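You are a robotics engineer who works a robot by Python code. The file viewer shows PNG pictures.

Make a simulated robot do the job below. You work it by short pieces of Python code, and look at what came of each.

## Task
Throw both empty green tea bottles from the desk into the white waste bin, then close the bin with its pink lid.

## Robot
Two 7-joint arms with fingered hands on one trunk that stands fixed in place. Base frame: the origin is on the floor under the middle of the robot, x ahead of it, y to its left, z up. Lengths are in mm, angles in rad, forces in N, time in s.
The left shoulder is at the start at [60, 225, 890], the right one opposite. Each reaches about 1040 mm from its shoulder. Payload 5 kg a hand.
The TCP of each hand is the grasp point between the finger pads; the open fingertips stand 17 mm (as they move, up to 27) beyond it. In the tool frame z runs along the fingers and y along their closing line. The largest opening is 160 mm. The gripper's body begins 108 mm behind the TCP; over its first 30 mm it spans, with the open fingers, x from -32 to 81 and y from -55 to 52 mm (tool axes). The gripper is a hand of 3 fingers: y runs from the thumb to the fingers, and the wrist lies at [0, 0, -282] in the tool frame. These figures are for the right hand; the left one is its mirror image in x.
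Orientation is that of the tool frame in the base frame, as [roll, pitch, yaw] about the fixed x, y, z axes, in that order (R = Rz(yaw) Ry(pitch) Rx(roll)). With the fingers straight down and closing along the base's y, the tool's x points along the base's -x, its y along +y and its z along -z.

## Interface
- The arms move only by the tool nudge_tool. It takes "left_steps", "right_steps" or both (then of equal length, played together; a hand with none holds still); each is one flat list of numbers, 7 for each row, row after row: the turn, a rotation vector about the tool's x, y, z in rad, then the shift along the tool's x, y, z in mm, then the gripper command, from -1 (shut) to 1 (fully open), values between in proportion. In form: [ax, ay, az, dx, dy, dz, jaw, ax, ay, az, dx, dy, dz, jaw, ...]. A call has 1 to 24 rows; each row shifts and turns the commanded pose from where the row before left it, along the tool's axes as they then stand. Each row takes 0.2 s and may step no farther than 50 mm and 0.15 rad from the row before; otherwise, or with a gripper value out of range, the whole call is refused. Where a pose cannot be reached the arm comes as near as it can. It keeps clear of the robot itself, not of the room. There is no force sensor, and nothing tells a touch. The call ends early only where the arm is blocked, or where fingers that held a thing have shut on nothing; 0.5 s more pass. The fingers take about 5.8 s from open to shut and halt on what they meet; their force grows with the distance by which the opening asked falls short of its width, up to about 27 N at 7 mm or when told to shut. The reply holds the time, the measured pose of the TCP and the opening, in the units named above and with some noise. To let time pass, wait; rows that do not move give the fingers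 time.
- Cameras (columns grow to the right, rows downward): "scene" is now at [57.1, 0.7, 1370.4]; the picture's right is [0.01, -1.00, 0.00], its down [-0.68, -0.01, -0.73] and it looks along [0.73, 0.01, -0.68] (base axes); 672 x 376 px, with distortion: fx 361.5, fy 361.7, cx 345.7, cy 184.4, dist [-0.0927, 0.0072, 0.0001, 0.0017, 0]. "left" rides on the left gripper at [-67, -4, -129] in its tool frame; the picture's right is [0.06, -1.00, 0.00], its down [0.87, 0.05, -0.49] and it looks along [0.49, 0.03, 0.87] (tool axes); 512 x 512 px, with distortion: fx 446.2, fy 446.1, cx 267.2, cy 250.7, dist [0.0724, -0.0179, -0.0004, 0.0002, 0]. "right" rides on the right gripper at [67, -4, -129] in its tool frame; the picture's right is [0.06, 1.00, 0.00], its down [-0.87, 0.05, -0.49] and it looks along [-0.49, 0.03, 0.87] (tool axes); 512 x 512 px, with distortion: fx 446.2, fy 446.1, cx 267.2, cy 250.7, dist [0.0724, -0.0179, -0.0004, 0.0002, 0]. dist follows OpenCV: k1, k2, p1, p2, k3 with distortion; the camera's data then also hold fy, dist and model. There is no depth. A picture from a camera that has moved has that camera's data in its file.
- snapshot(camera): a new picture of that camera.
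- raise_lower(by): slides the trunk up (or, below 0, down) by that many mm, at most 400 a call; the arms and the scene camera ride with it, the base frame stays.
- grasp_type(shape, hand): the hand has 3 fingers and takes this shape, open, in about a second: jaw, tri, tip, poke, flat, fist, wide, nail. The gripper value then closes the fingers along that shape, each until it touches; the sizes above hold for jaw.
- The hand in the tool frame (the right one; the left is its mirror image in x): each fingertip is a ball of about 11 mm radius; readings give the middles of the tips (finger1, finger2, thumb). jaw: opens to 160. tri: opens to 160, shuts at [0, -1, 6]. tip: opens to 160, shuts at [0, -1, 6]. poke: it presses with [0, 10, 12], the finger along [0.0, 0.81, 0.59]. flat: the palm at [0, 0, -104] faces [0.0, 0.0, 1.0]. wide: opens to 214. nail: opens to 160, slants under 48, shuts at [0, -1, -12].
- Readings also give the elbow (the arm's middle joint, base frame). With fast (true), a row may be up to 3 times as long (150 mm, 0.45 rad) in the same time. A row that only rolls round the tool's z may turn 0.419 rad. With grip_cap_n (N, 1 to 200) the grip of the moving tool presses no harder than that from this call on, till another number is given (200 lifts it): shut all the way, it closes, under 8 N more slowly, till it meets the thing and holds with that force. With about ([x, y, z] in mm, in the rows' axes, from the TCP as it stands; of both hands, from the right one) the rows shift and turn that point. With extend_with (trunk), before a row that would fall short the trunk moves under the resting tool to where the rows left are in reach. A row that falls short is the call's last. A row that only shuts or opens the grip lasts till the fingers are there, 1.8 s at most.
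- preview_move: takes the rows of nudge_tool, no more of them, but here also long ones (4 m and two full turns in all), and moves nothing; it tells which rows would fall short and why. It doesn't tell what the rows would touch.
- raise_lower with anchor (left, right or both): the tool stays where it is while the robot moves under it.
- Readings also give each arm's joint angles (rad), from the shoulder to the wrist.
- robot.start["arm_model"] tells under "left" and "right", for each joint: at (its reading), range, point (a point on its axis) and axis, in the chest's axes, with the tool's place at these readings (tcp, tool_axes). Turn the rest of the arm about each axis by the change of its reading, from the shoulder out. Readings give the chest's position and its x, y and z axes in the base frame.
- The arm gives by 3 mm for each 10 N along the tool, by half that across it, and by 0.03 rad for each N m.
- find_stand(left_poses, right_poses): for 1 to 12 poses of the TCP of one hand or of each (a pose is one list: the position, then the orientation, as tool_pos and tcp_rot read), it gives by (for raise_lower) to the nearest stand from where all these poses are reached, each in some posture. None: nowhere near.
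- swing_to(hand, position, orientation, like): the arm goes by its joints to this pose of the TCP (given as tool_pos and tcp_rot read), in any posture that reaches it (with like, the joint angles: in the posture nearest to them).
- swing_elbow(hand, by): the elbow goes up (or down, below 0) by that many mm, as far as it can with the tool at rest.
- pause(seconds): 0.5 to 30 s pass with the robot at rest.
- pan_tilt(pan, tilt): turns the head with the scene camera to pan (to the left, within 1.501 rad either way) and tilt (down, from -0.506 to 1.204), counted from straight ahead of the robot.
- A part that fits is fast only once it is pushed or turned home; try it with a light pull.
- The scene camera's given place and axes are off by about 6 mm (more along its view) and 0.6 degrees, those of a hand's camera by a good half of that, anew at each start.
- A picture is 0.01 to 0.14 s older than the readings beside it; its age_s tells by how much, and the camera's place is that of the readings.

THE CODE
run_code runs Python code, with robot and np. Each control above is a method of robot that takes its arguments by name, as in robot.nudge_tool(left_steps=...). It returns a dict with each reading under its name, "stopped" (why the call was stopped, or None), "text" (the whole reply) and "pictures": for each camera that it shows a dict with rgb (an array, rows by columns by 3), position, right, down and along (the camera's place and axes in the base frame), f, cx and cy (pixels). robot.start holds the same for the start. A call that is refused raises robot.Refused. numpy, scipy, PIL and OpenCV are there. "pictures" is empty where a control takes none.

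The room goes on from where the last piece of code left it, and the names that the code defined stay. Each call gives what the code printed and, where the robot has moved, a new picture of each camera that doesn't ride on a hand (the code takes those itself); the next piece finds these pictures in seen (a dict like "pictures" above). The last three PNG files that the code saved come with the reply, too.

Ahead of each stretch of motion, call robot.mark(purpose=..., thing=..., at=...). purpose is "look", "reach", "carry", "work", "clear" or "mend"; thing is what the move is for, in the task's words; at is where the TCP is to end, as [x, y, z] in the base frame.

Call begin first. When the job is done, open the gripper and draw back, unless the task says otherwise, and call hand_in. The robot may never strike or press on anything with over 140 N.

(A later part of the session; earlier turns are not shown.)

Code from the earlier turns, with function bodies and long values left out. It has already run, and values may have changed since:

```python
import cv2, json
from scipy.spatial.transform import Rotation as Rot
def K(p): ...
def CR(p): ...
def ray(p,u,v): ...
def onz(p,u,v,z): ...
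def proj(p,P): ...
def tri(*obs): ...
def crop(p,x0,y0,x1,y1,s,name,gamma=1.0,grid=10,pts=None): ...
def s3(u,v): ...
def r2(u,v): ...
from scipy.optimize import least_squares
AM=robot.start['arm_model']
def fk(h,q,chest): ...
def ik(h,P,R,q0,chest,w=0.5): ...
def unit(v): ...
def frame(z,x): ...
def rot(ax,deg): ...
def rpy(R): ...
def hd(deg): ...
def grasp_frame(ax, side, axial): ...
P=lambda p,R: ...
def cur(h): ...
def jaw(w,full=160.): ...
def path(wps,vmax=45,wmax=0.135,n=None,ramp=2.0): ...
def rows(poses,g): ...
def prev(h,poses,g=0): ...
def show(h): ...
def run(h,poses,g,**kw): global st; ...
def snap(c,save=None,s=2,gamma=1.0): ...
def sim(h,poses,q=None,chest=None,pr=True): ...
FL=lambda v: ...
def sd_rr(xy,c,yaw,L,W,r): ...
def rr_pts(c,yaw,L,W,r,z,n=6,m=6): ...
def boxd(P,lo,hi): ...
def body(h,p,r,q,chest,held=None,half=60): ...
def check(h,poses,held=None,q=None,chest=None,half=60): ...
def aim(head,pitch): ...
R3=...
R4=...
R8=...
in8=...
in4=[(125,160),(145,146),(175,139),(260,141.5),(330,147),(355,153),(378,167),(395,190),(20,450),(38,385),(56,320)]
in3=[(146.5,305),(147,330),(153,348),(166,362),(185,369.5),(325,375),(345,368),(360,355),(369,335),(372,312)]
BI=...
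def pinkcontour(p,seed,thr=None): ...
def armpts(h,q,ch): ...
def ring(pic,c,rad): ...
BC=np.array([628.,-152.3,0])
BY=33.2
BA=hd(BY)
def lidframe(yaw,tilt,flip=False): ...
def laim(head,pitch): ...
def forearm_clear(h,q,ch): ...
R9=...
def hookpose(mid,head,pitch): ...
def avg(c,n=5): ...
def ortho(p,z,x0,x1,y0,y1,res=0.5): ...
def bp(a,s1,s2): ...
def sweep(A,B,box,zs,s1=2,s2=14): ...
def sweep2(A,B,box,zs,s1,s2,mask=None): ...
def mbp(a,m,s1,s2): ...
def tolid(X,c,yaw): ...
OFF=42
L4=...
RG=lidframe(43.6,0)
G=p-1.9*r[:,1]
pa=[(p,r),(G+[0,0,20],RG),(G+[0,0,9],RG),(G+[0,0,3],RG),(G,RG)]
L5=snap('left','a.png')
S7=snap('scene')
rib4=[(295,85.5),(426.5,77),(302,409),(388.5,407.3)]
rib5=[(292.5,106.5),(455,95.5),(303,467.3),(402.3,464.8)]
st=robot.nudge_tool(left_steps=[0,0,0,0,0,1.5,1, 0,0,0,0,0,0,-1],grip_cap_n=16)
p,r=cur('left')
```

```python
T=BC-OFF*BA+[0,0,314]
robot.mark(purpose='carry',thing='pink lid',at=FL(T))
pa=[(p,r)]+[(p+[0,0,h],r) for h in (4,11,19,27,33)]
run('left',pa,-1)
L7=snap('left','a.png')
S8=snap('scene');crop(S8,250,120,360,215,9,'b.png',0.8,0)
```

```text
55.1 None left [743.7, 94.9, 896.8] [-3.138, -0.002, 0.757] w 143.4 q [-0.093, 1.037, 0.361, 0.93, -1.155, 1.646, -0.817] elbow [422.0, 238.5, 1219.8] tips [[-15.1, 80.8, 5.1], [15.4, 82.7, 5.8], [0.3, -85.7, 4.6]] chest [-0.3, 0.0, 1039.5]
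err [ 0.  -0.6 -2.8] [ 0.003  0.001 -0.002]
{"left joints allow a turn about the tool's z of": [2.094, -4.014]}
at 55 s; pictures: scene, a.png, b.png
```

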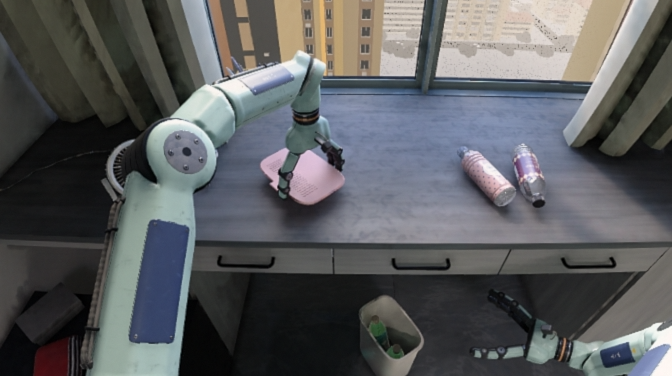

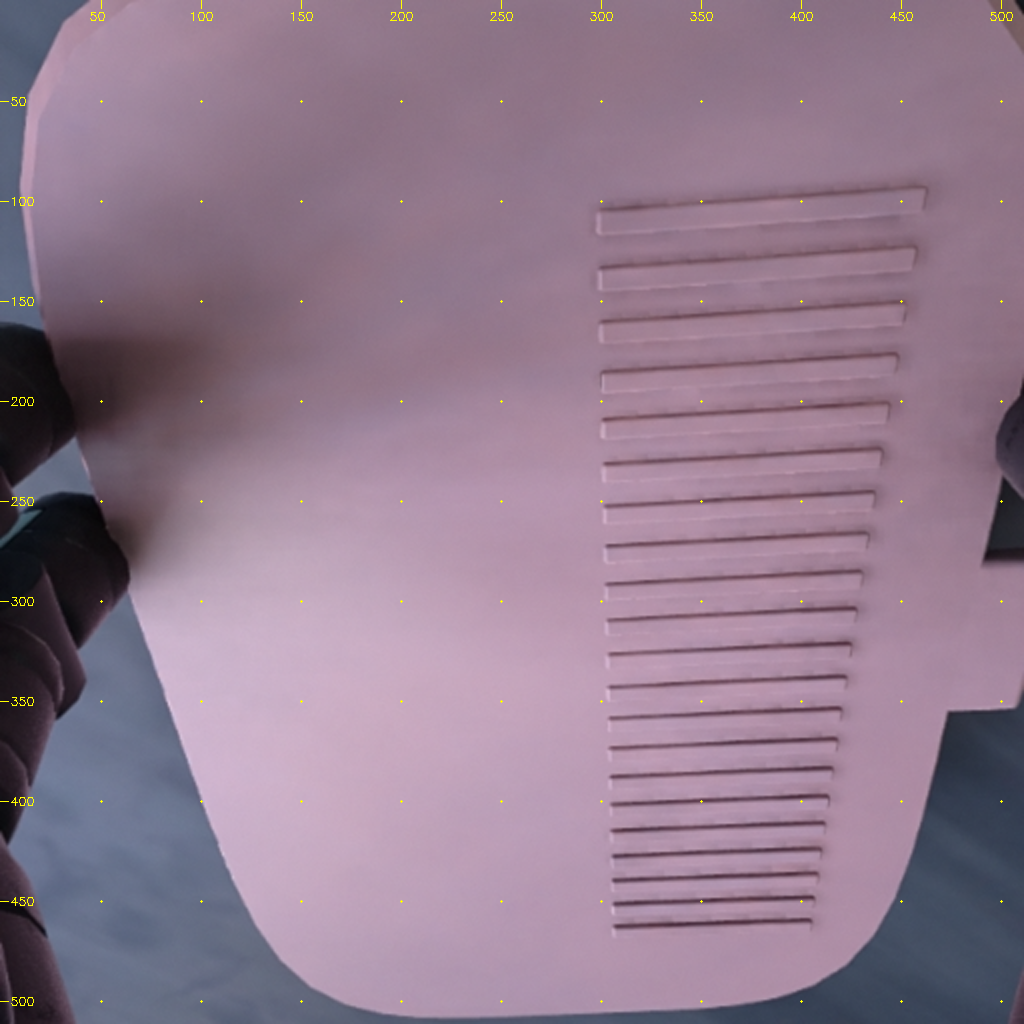

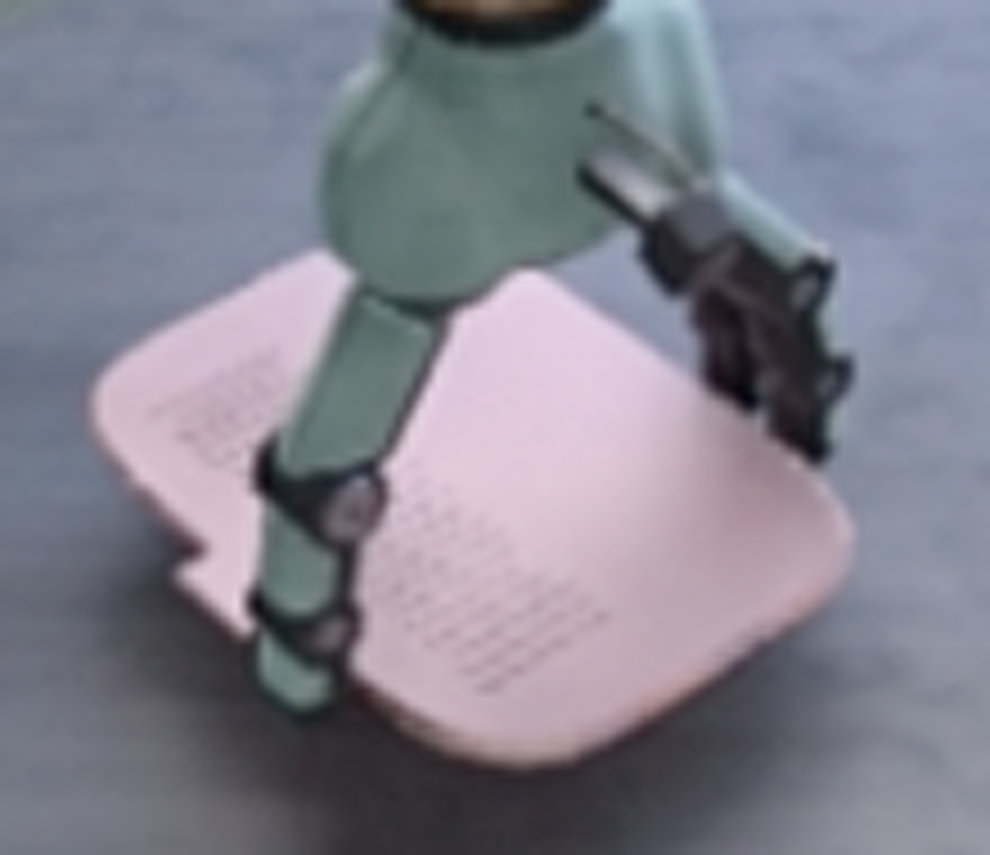

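```python
def shift(A,B,box):
    x0,y0,x1,y1=box;a=bp(A['rgb'].astype(np.float32),0.7,4);b=bp(B['rgb'].astype(np.float32),0.7,4)
    m=cv2.matchTemplate(b[y0-5:y1+5,x0-5:x1+5].copy(),a[y0:y1,x0:x1].copy(),cv2.TM_CCOEFF_NORMED);m=cv2.resize(m,None,fx=10,fy=10,interpolation=cv2.INTER_CUBIC)
    k=np.unravel_index(m.argmax(),m.shape);return round((k[1]+.5)/10-5.5,1),round((k[0]+.5)/10-5.5,1)
ch=np.array(st['chest position']);RP=lidframe(BY,1.2);M=np.array([385,-40,915.])
q1=sim('left',path([cur('left'),(M,RP)]),pr=False);print(q1,fk('left',q1,ch)[2][3])
def swing(q,by,ch):
    p,r,pts=fk('left',q,ch);z=pts[3][2]+by;rg=np.array(AM['left']['range'])
    def f(x):
        a,b,c=fk('left',x,ch);return np.r_[a-p,300*Rot.from_matrix(b@r.T).as_rotvec(),c[3][2]-z,0.5*(x-q)]
    return least_squares(f,q,bounds=(rg[:,0],rg[:,1])).x
for by in (0,-80,-160):
    q=swing(q1,by,ch);print('swing',by,q,fk('left',q,ch)[2][3])
    for D in (280,400):
        c2=ch-[0,0,D];q2=sim('left',path([(M-[0,0,D],RP),([490,-115,400],RP),(T+[0,0,12],RP)],vmax=80),q,c2,pr=False)
        print('  ',D,q2,(fk('left',q2,c2)[0]-T).round(),fk('left',q2,c2)[2][[3,5]].round().tolist(),forearm_clear('left',q2,c2))
L8=snap('left');print(shift(L7,L8,(295,430,420,475)),shift(L7,L8,(290,90,470,150)))
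```

```text
[-0.257  0.577  0.63   2.096 -1.027  1.158  0.067] [ 291.299  254.998 1368.592]
swing 0 [-0.257  0.577  0.63   2.096 -1.027  1.158  0.067] [ 291.299  254.998 1368.592]
   280 [-0.356  1.511  0.367  1.119 -1.235  1.088 -0.143] [-0.  0. 12.] [[432.0, 76.0, 801.0], [588.0, -179.0, 608.0]] [-1, 21, 61]
   400 [-0.389  1.305  0.405  1.212 -1.19   1.23  -0.207] [-0.  0. 12.] [[421.0, 95.0, 763.0], [588.0, -179.0, 608.0]] [5, 36, 85]
swing -80 [ 0.065  0.825  1.108  2.096 -1.426  1.495  0.21 ] [ 368.138  299.941 1288.594]
   280 [-0.196  1.605  0.695  1.119 -1.678  1.32  -0.113] [-0.  0. 12.] [[447.0, 114.0, 754.0], [588.0, -179.0, 608.0]] [2, 38, 74]
   400 [-0.223  1.411  0.748  1.212 -1.615  1.462 -0.163] [-0.  0. 12.] [[445.0, 130.0, 712.0], [588.0, -179.0, 608.0]] [9, 52, 101]
swing -160 [ 0.169  1.062  1.349  2.096 -1.718  1.82   0.21 ] [ 415.96   310.203 1208.594]
   280 [-0.106  1.699  0.916  1.119 -1.971  1.503 -0.156] [-0.  0. 12.] [[449.0, 131.0, 714.0], [588.0, -179.0, 608.0]] [8, 51, 97]
   400 [-0.134  1.513  0.971  1.213 -1.902  1.65  -0.196] [-0.  0. 12.] [[454.0, 145.0, 670.0], [588.0, -179.0, 608.0]] [15, 64, 125]
(np.float64(0.2), np.float64(-0.0)) (np.float64(0.0), np.float64(-0.0))
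at 55 s; pictures: none, as the robot has not moved
```

```python
M=np.array([385,-60,915.])
p,r=cur('left')
pa=path([(p,r),(p+(M-p)*0.2+[0,0,12],lidframe(41.5,1.2)),(M,RP)],vmax=36,ramp=4);t=prev('left',pa,-1)
if 'every row' in t:
    robot.mark(purpose='carry',thing='pink lid',at=FL(T))
    run('left',pa,-1)
    L8=snap('left','a.png');print(shift(L7,L8,(295,430,420,475)),shift(L7,L8,(290,90,470,150)))
```

```text
14 rows: every row is in reach
left fingertips at the last pose, as now bent (base frame): [[418.0, -137.0, 909.0], [443.0, -121.0, 910.0], [339.0, 10.0, 910.0]]
58.3 None left [385.0, -61.1, 915.8] [3.139, -0.023, 0.584] w 143.3 q [-0.284, 0.62, 0.646, 2.056, -1.054, 1.185, 0.108] elbow [299.2, 241.9, 1364.1] tips [[-15.1, 80.8, 5.1], [15.4, 82.7, 5.8], [0.3, -85.7, 4.6]] chest [-0.0, 0.0, 1039.4]
err [ 0.  -1.1  0.8] [-0.001 -0.003  0.004]
{"left joints allow a turn about the tool's z of": [3.142, -4.363]}
(np.float64(-0.5), np.float64(0.0)) (np.float64(0.3), np.float64(-0.2))
at 58 s; pictures: scene, a.png
```

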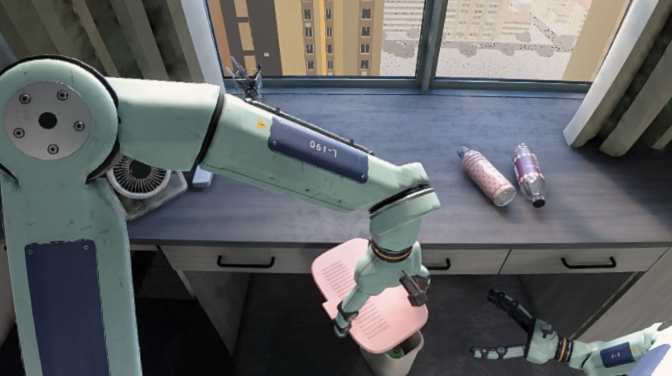

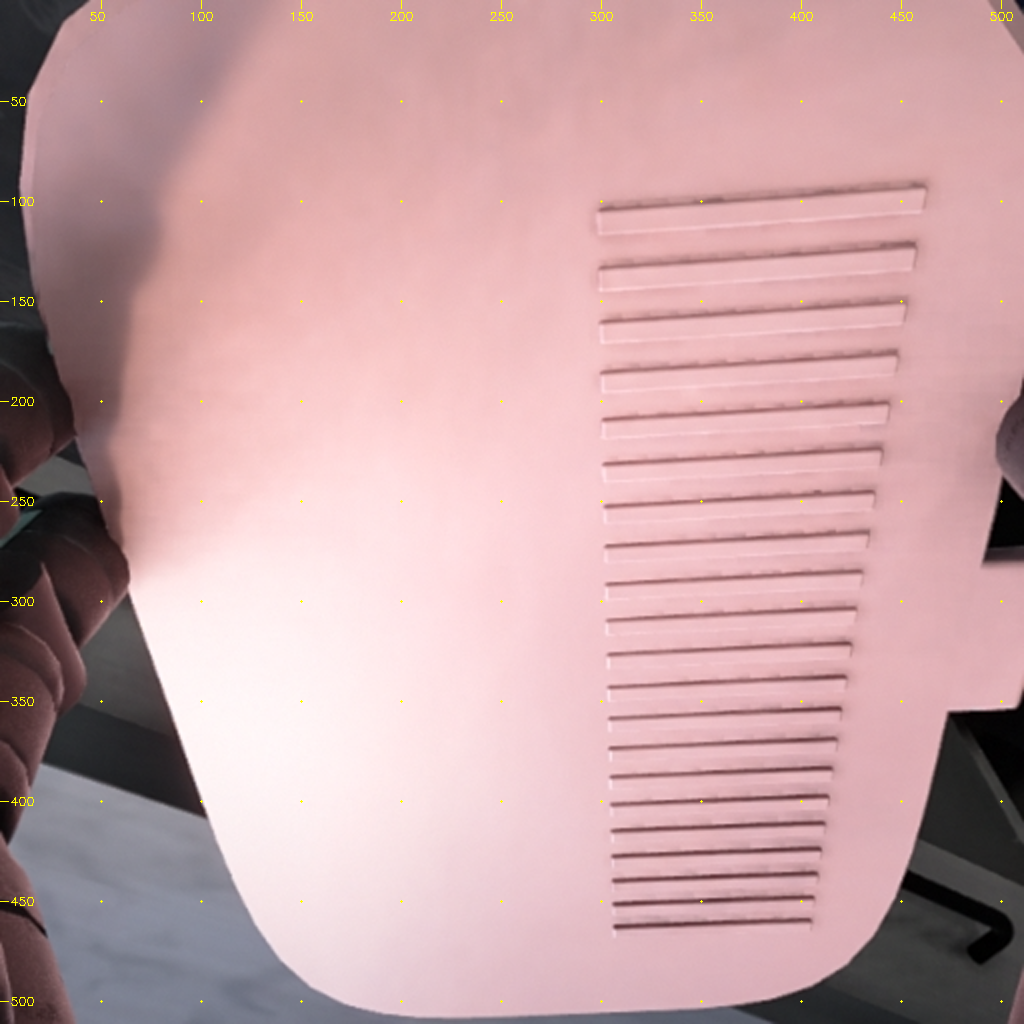

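```python
q=swing(np.array(st['left_joint angles']),-210,np.array(st['chest position']));el=fk('left',q,np.array(st['chest position']))[2][3];print(q,el)
if el[0]<470:
    robot.mark(purpose='carry',thing='pink lid',at=FL(T))
    st=robot.swing_elbow(hand='left',by=-210);show('left')
    L9=snap('left');print(shift(L7,L9,(295,430,420,475)))
    S9=snap('scene');st9=dict(st)
    p,r,pts,ax=armpts('left',st['left_joint angles'],st['chest position']);print(pts,ax[4:])
    w=pts[5];PP=ring(S9,w,50)+[w+ax[4]*t for t in range(0,300,20)]+[w-ax[6]*t for t in range(-50,280,10)]
    crop(S9,230,70,480,300,4,'a.png',1,0,pts=PP)
```

```text
[ 0.143  1.241  1.461  2.056 -1.94   2.066  0.174] [ 442.967  283.213 1152.162]
60.7 None left [385.1, -61.1, 915.7] [3.138, -0.02, 0.587] w 143.3 q [0.145, 1.234, 1.454, 2.058, -1.925, 2.047, 0.178] elbow [445.6, 279.2, 1156.2] tips [[-15.1, 80.8, 5.1], [15.4, 82.7, 5.8], [0.3, -85.7, 4.6]] chest [-0.1, -0.1, 1039.8]
(np.float64(-0.2), np.float64(-0.2))
[[  59.8    166.2    879.5  ]
 [  59.825  224.72  1039.893]
 [ 172.35   253.804 1071.633]
 [ 441.992  284.5   1154.784]
 [ 446.164  167.144 1177.338]
 [ 379.721  -62.953 1196.886]
 [ 381.083  -62.451 1126.901]] [array([ 0.277,  0.957, -0.081]), array([0.785, 0.34 , 0.518]), array([-0.019, -0.007,  1.   ])]
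at 61 s; pictures: scene, a.png
```

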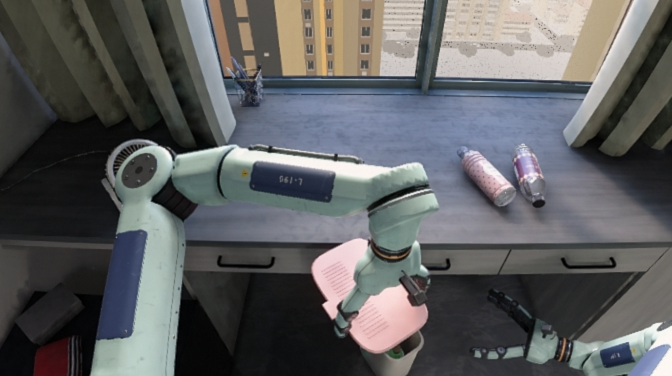

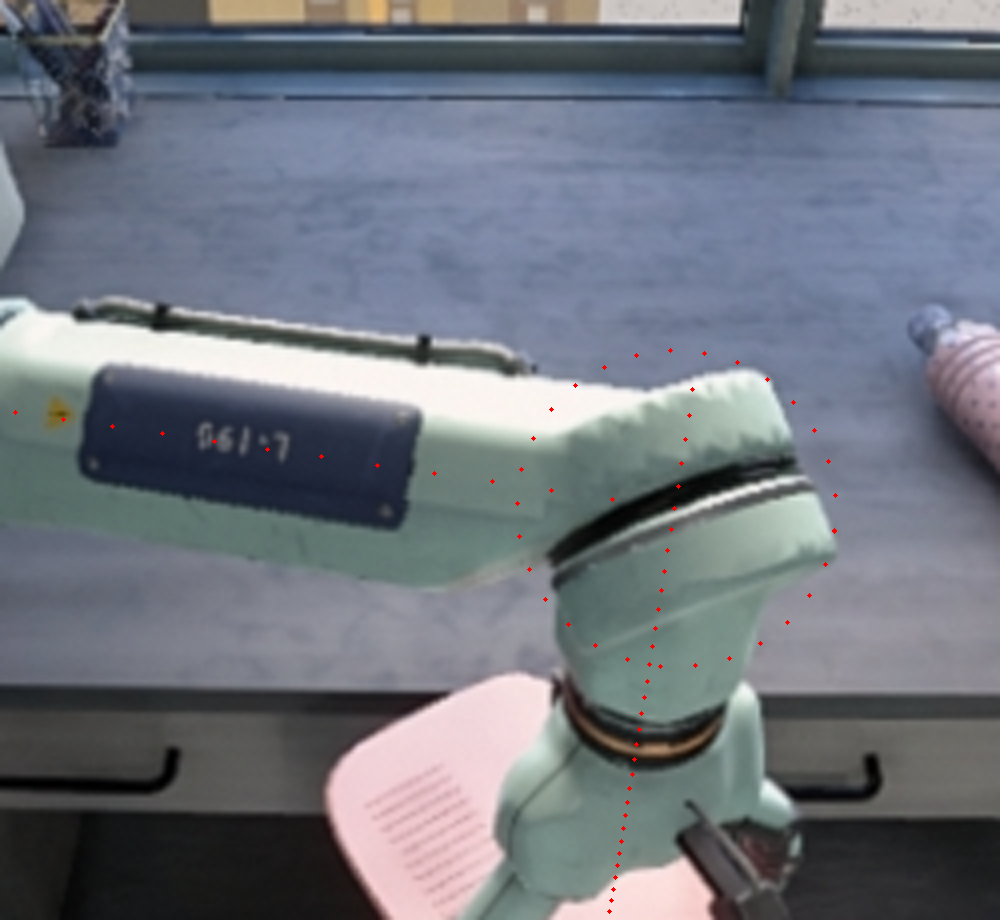

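```python
robot.mark(purpose='carry',thing='pink lid',at=FL(T))
st=robot.raise_lower(by=-270);show('left');show('right')
La=snap('left');sh=shift(L7,La,(295,430,420,475));print(sh)
if st['stopped'] is None and abs(sh[1])<3:
    st=robot.raise_lower(by=-130,anchor='right');show('left');show('right')
    La=snap('left','b.png');print(shift(L7,La,(295,430,420,475)))
Ra=snap('right','a.png',gamma=0.7)
```

```text
64.5 None left [384.3, -60.7, 646.2] [3.138, -0.023, 0.587] w 143.3 q [0.141, 1.234, 1.454, 2.056, -1.927, 2.053, 0.176] elbow [441.2, 285.2, 887.6] tips [[-15.1, 80.8, 5.1], [15.4, 82.7, 5.8], [0.3, -85.7, 4.6]] chest [-0.3, 0.9, 770.7]
64.5 None right [504.6, -377.5, 320.0] [3.137, -1.399, 1.068] w 160.3 q [1.021, 1.342, -0.005, 1.328, 0.49, 1.606, -1.808] elbow [270.1, -564.9, 702.6] tips [[15.1, 90.8, 6.0], [-15.0, 90.6, 6.8], [-0.2, -92.1, 5.4]] chest [-0.3, 0.9, 770.7]
(np.float64(-0.8), np.float64(-0.5))
67.0 None left [383.8, -63.1, 516.5] [3.138, -0.023, 0.587] w 143.7 q [0.14, 1.234, 1.452, 2.056, -1.927, 2.049, 0.178] elbow [441.8, 283.1, 753.3] tips [[-14.7, 81.0, 6.4], [15.0, 80.8, 5.8], [0.3, -85.7, 4.6]] chest [-1.0, -1.1, 640.9]
67.0 None right [504.2, -377.1, 320.0] [3.139, -1.399, 1.065] w 160.3 q [0.984, 1.023, 0.0, 1.651, 0.532, 1.578, -1.787] elbow [262.4, -569.5, 703.1] tips [[15.1, 90.8, 6.0], [-15.0, 90.6, 6.8], [-0.2, -92.1, 5.4]] chest [-1.0, -1.1, 640.9]
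(np.float64(0.3), np.float64(2.8))
at 67 s; pictures: scene, b.png, a.png
```

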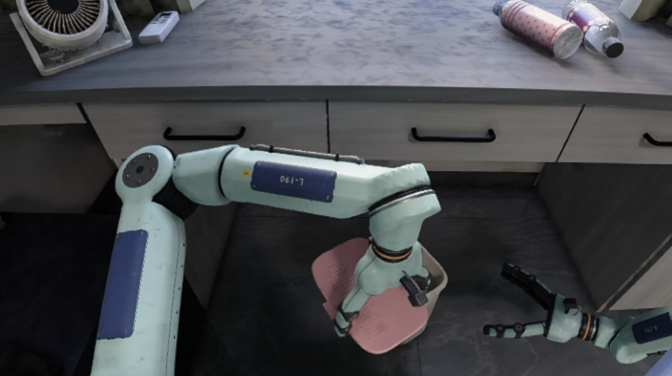

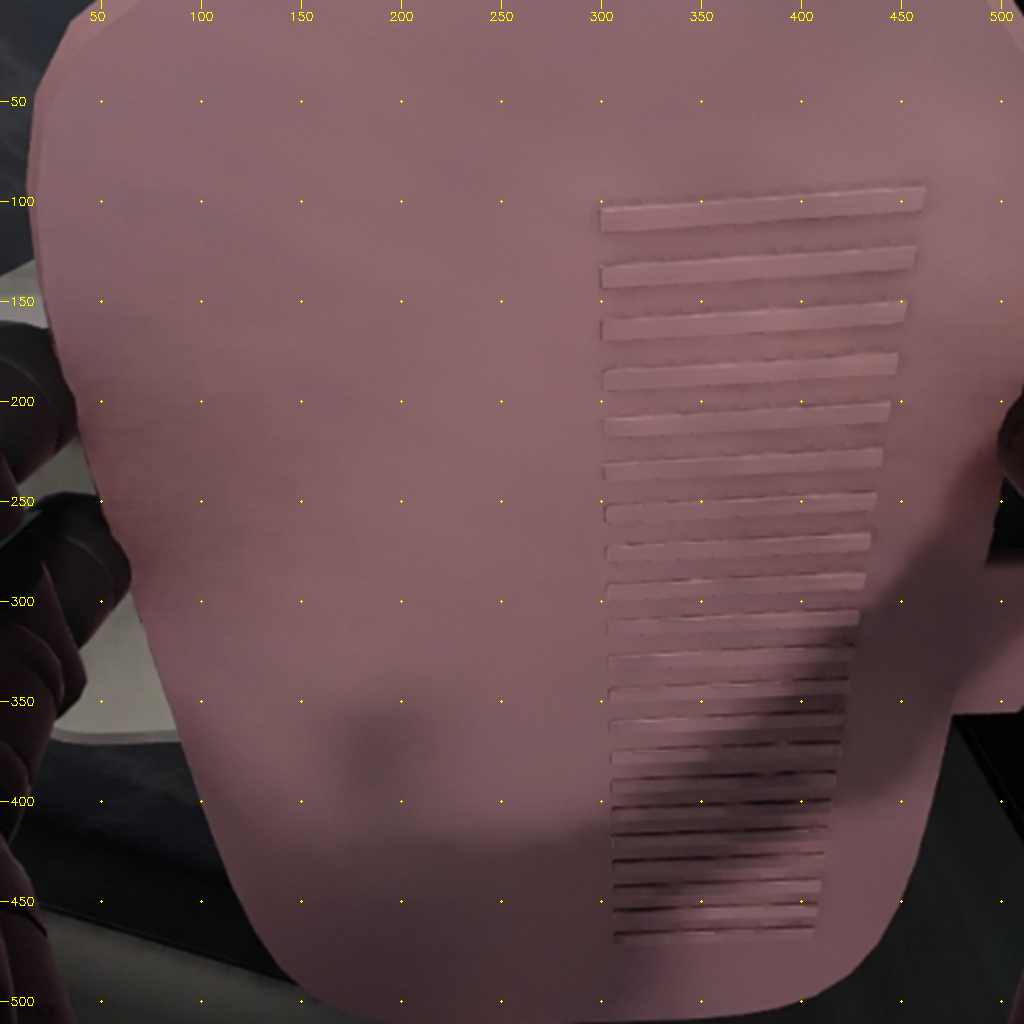

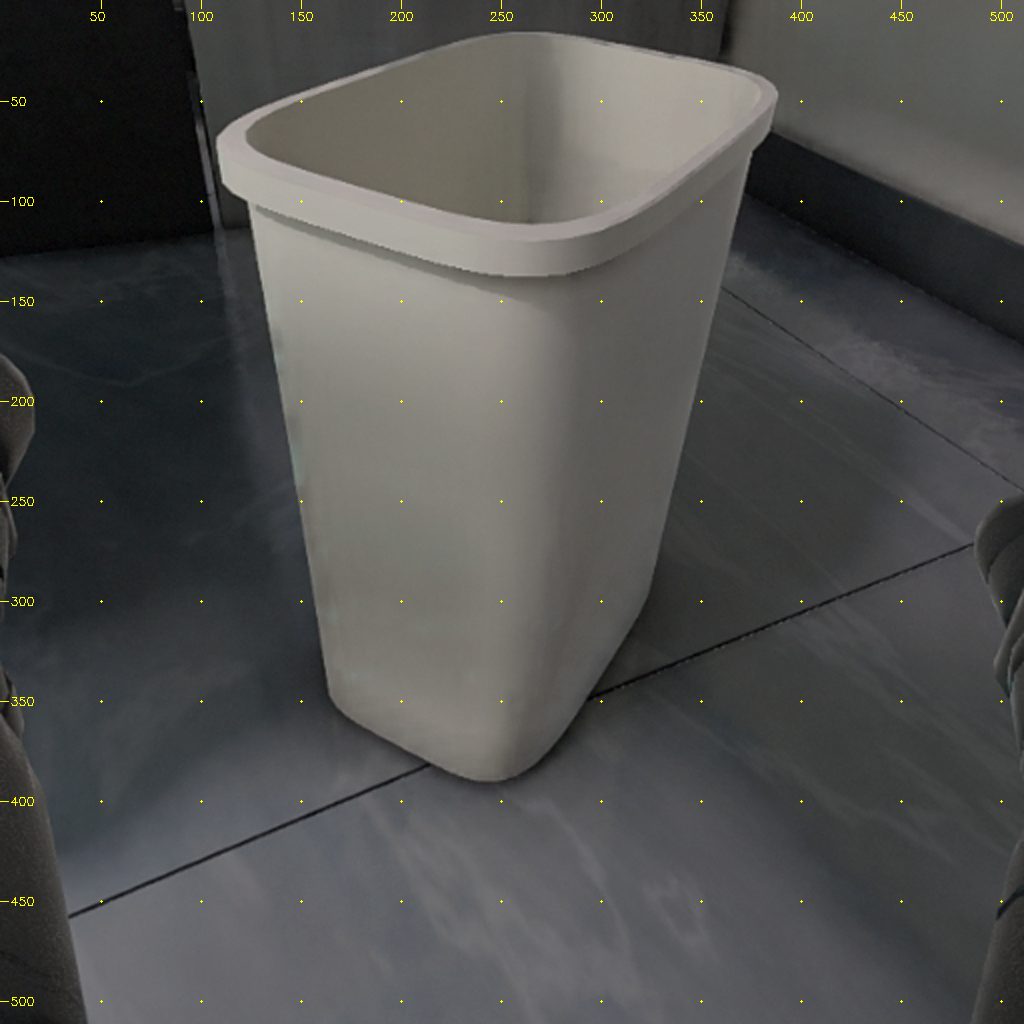

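```python
crop(Ra,100,0,400,150,5,'a.png',0.7,10,pts=rr_pts(BI[:2],*BI[2:7]))
crop(R9,140,220,350,400,6,'b.png',0.7,10,pts=rr_pts(BI[:2],*BI[2:7]))
Sa=seen['scene'];print(tri(s3(1550,720),r2(277,203),(Sa,555,161.5)))
Lb=snap('left');print(shift(La,Lb,(295,430,420,475)))
```

```text
(array([ 599.214, -412.999,  677.076]), [0.8, 2.7, 2.4])
(np.float64(0.2), np.float64(-0.0))
at 67 s; pictures: a.png, b.png
```

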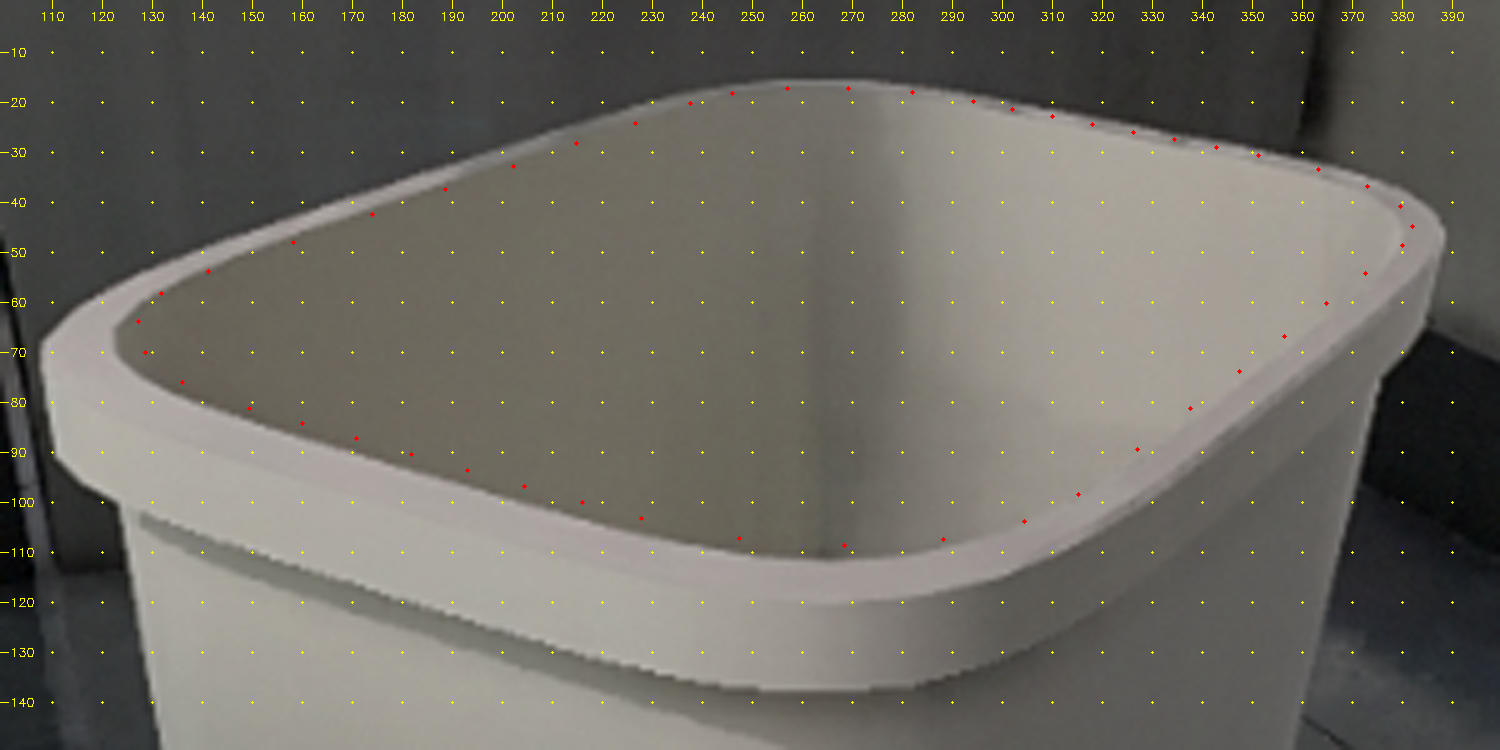

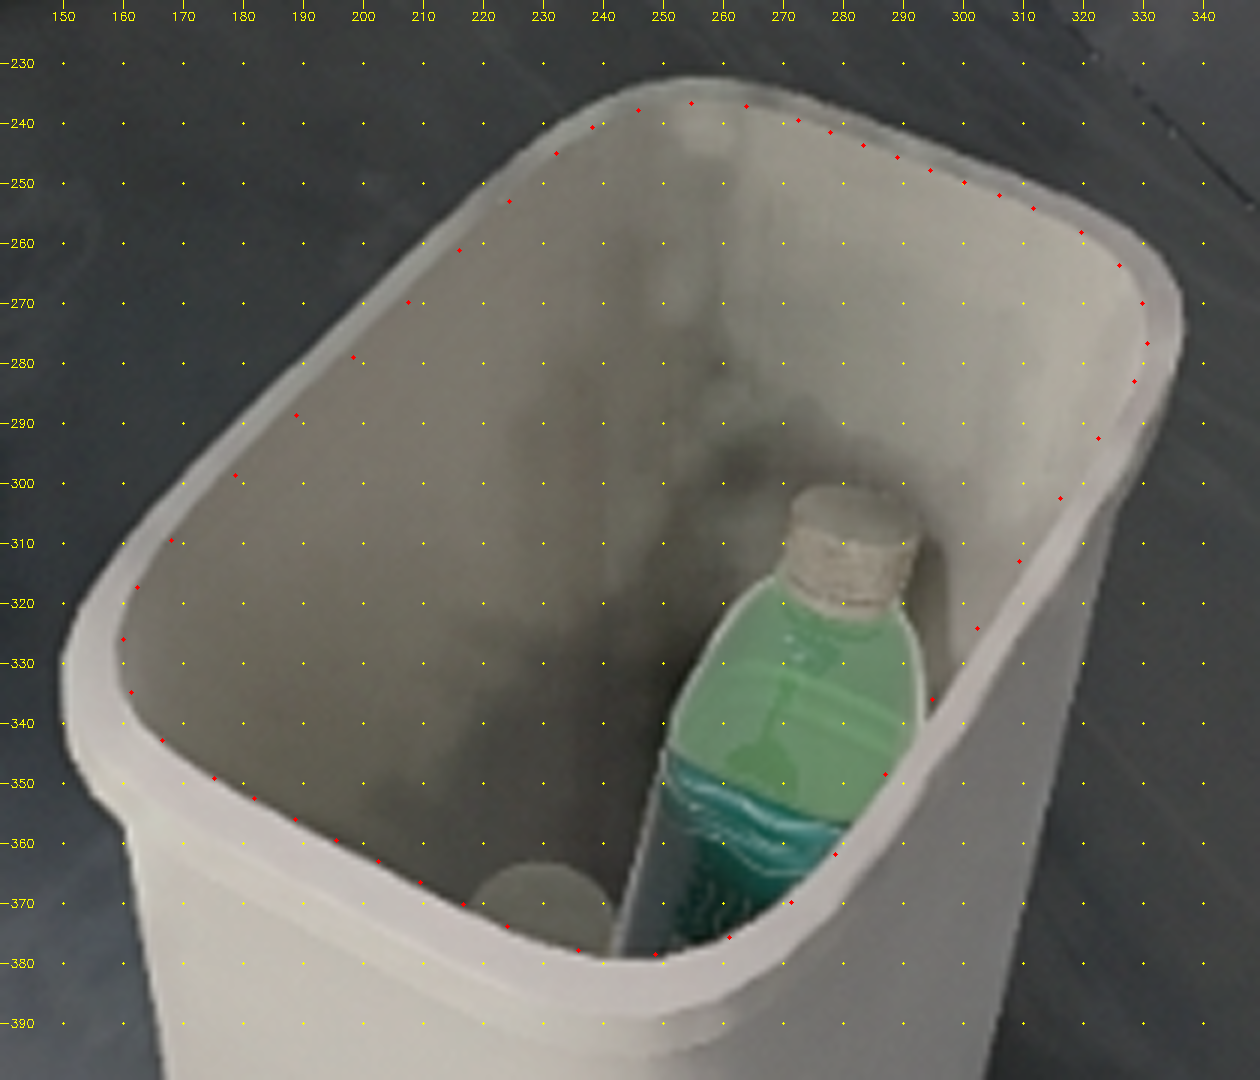

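```python
RP=lidframe(BY,0.5)
pa=path([cur('left'),([470,-108,385],RP),([548,-152,336],RP)],vmax=32,ramp=3);t=prev('left',pa,-1)
ch=np.array(st['chest position']);q=np.array(st['left_joint angles']);cl=[]
for pp,rr in pa[1:]+[(T+[0,0,14],RP),(T,RP)]:
    q,e=ik('left',pp,rr,q,ch,w=2.0);cl.append(min(forearm_clear('left',q,ch)));print(pp.round(),q.round(2),fk('left',q,ch)[2][3].round(),forearm_clear('left',q,ch))
if 'every row' in t and min(cl)>12:
    robot.mark(purpose='carry',thing='pink lid',at=FL(T))
    run('left',pa,-1)
    Lc=snap('left','b.png',gamma=0.7);Rc=snap('right','a.png',gamma=0.7);stc=dict(st)
```

```text
11 rows: every row is in reach
left fingertips at the last pose, as now bent (base frame): [[580.0, -227.0, 328.0], [605.0, -210.0, 329.0], [502.0, -79.0, 330.0]]
[387. -65. 507.] [ 0.14  1.25  1.44  2.05 -1.94  2.04  0.18] [443. 281. 751.] [89, 143, 82]
[395. -69. 490.] [ 0.14  1.27  1.4   2.04 -1.97  2.01  0.18] [446. 278. 739.] [86, 132, 85]
[408. -75. 464.] [ 0.15  1.31  1.35  2.02 -2.    1.98  0.17] [451. 274. 723.] [82, 116, 91]
[424. -83. 440.] [ 0.14  1.35  1.31  1.98 -2.03  1.95  0.15] [454. 268. 708.] [78, 100, 98]
[441. -92. 417.] [ 0.14  1.38  1.26  1.92 -2.06  1.92  0.13] [457. 261. 695.] [75, 86, 106]
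[ 459. -102.  396.] [ 0.12  1.42  1.23  1.86 -2.08  1.89  0.09] [459. 252. 682.] [73, 76, 114]
[ 479. -113.  377.] [ 0.1   1.45  1.19  1.78 -2.1   1.86  0.05] [461. 241. 671.] [72, 70, 122]
[ 501. -125.  361.] [ 0.08  1.48  1.17  1.68 -2.11  1.84  0.01] [462. 226. 661.] [55, 67, 129]
[ 524. -138.  347.] [ 0.05  1.51  1.15  1.58 -2.11  1.81 -0.05] [462. 210. 654.] [40, 68, 136]
[ 540. -147.  339.] [ 0.02  1.53  1.14  1.5  -2.11  1.8  -0.09] [461. 197. 649.] [32, 69, 140]
[ 548. -152.  336.] [ 0.01  1.54  1.13  1.46 -2.11  1.8  -0.11] [461. 191. 647.] [29, 70, 141]
[ 593. -175.  328.] [-0.08  1.59  1.11  1.21 -2.08  1.78 -0.25] [456. 151. 642.] [16, 70, 143]
[ 593. -175.  314.] [-0.08  1.61  1.11  1.2  -2.09  1.76 -0.25] [456. 150. 633.] [29, 82, 153]
69.7 None left [548.7, -149.9, 335.2] [-3.135, -0.004, 0.582] w 143.7 q [-0.003, 1.525, 1.126, 1.454, -2.08, 1.798, -0.115] elbow [463.2, 190.9, 643.9] tips [[-14.7, 81.0, 6.4], [15.0, 80.8, 5.8], [0.3, -85.7, 4.6]] chest [-0.1, -1.0, 633.3]
err [ 0.7  2.1 -0.8] [0.003 0.008 0.003]
{"left joints allow a turn about the tool's z of": [2.967, -3.491]}
at 70 s; pictures: scene, b.png, a.png
```

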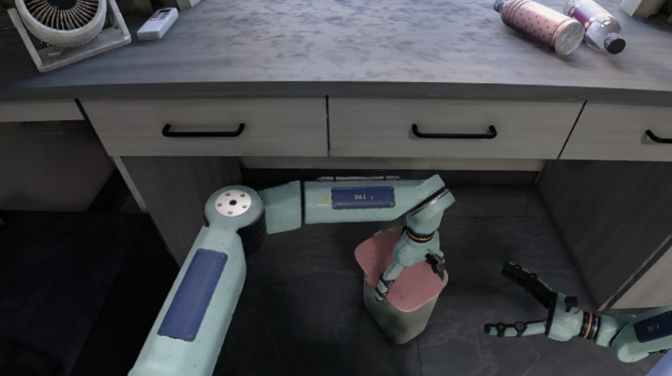

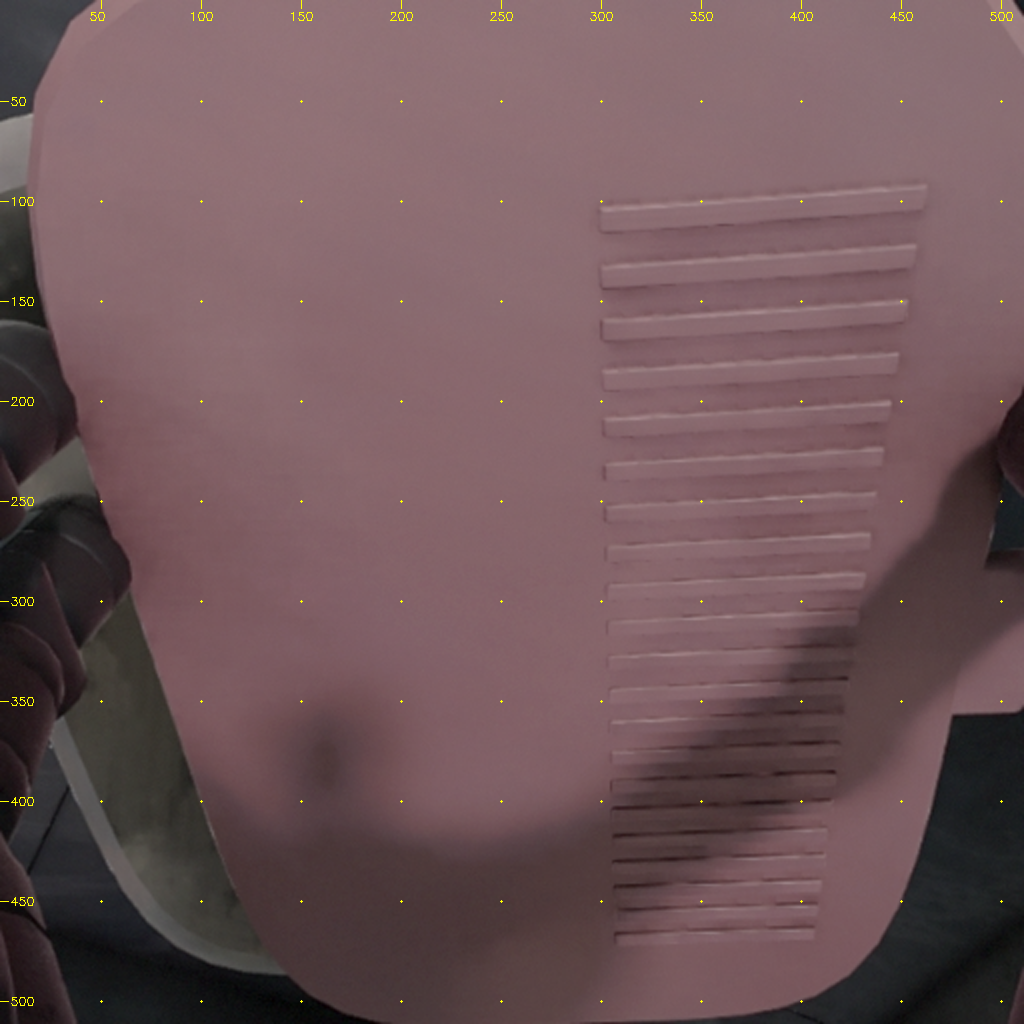

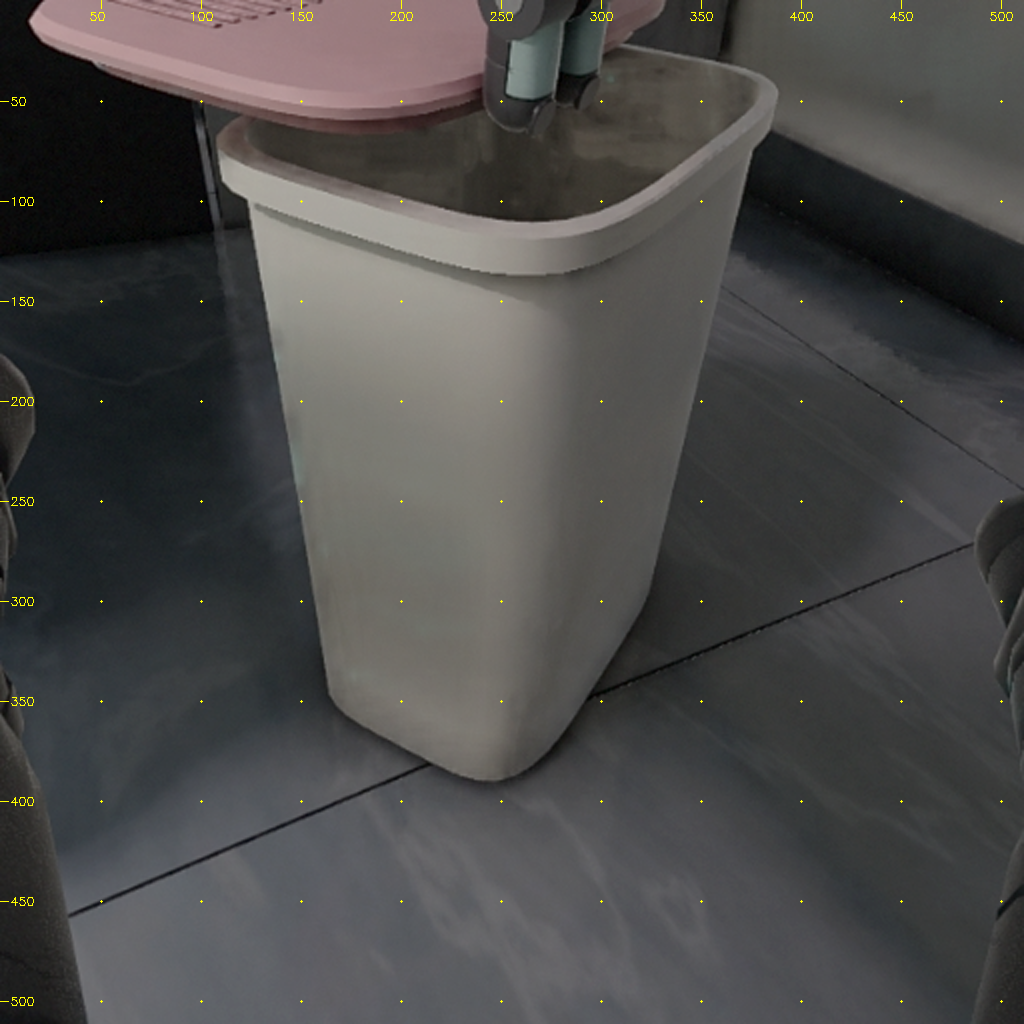

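```python
def sd_se(X,c,yaw,L,W,n=4.5):
    d=np.abs(tolid(X,c,yaw))/[L/2,W/2];F=(d**n).sum(1)**(1/n)
    g=np.linalg.norm((d/F[:,None])**(n-1)/[L/2,W/2],axis=1);return (F-1)/g
def se_pts(c,yaw,L,W,z,n=4.5,N=72):
    t=np.linspace(0,2*np.pi,N,endpoint=False);u=np.c_[np.cos(t),np.sin(t)];u=u/((np.abs(u)**n).sum(1)**(1/n))[:,None]*[L/2,W/2]
    return np.c_[u@np.array([[np.cos(yaw),np.sin(yaw)],[-np.sin(yaw),np.cos(yaw)]])+c,np.full(N,z)]
inA=[(122.3,66.5),(126,73),(140,80.3),(160,86.5),(200,99),(240,109.5),(265,111.5),(290,108.5),(310,102.3),(330,90.3),(350,74),(370,57),(379.5,45),(132,58),(160,46),(200,32.5)]
in9=[(158.5,328),(160,335),(166.5,343),(182,352.5),(209,366.5),(236,378.5),(248,379.2),(262,374.5),(278,361.5),(300,330.7),(318,302),(328.5,283),(330.7,275),(326,263.5),(311.5,254),(283,243),(255,236),(232,244),(207,268.5),(178,297.5),(162,316)]
sets=[(R8,in8),(R4,in4),(R3,in3),(Ra,inA),(R9,in9)]
def adj(p,m,e=np.zeros(6)):
    R=CR(p);R2=Rot.from_rotvec(e[3:]).as_matrix()@R@Rot.from_rotvec(m[3:]).as_matrix();o=dict(p);o['position']=p['position']+R@m[:3]+e[:3];o['right'],o['down'],o['along']=R2.T;return o
def norm_rays(p,uv):
    n=cv2.undistortPointsIter(np.array(uv,float)[:,None],K(p),np.array(p['dist'],float),None,None,(3,50,1e-9))[:,0];return np.c_[n,np.ones(len(n))]
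def onzs(p,N,z):
    d=N@CR(p).T;return p['position']+d*((z-p['position'][2])/d[:,2])[:,None]
NR=[norm_rays(p,uv) for p,uv in sets]
def f(x):
    m=x[7:13];res=[m[:3]/2,m[3:]/0.004]
    for i,(p,uv) in enumerate(sets):
        e=x[13+6*i:19+6*i];res+=[sd_se(onzs(adj(p,m,e),NR[i],x[5]),x[:2],x[2],x[3],x[4],x[6])/(0.4 if i<3 else 1.0),e[:3]/0.7,e[3:]/0.003]
    return np.concatenate(res)
s=least_squares(f,np.r_[627,-152,.58,217,139,303,4.5,np.zeros(36)]);BS=s.x;print(BS[:13],np.degrees(BS[2]),s.fun.std(),np.sqrt(np.diag(np.linalg.inv(s.jac.T@s.jac)))[:7])
PP=np.r_[se_pts(BS[:2],*BS[2:7],N=150)]
crop(Lc,0,340,200,512,6,'a.png',0.55,10,pts=PP)
crop(Lc,0,0,100,130,8,'b.png',0.55,10,pts=PP)
crop(Rc,0,0,400,150,4,'c.png',0.6,10,pts=PP)
```

```text
[ 628.277 -151.009    0.583  220.522  142.779  301.895    4.581   -0.659
    0.549   -1.317    0.001    0.002   -0.003] 33.406159615600075 0.9499883010996388 [1.688 1.827 0.004 1.002 0.633 1.746 0.051]
at 70 s; pictures: a.png, b.png, c.png
```

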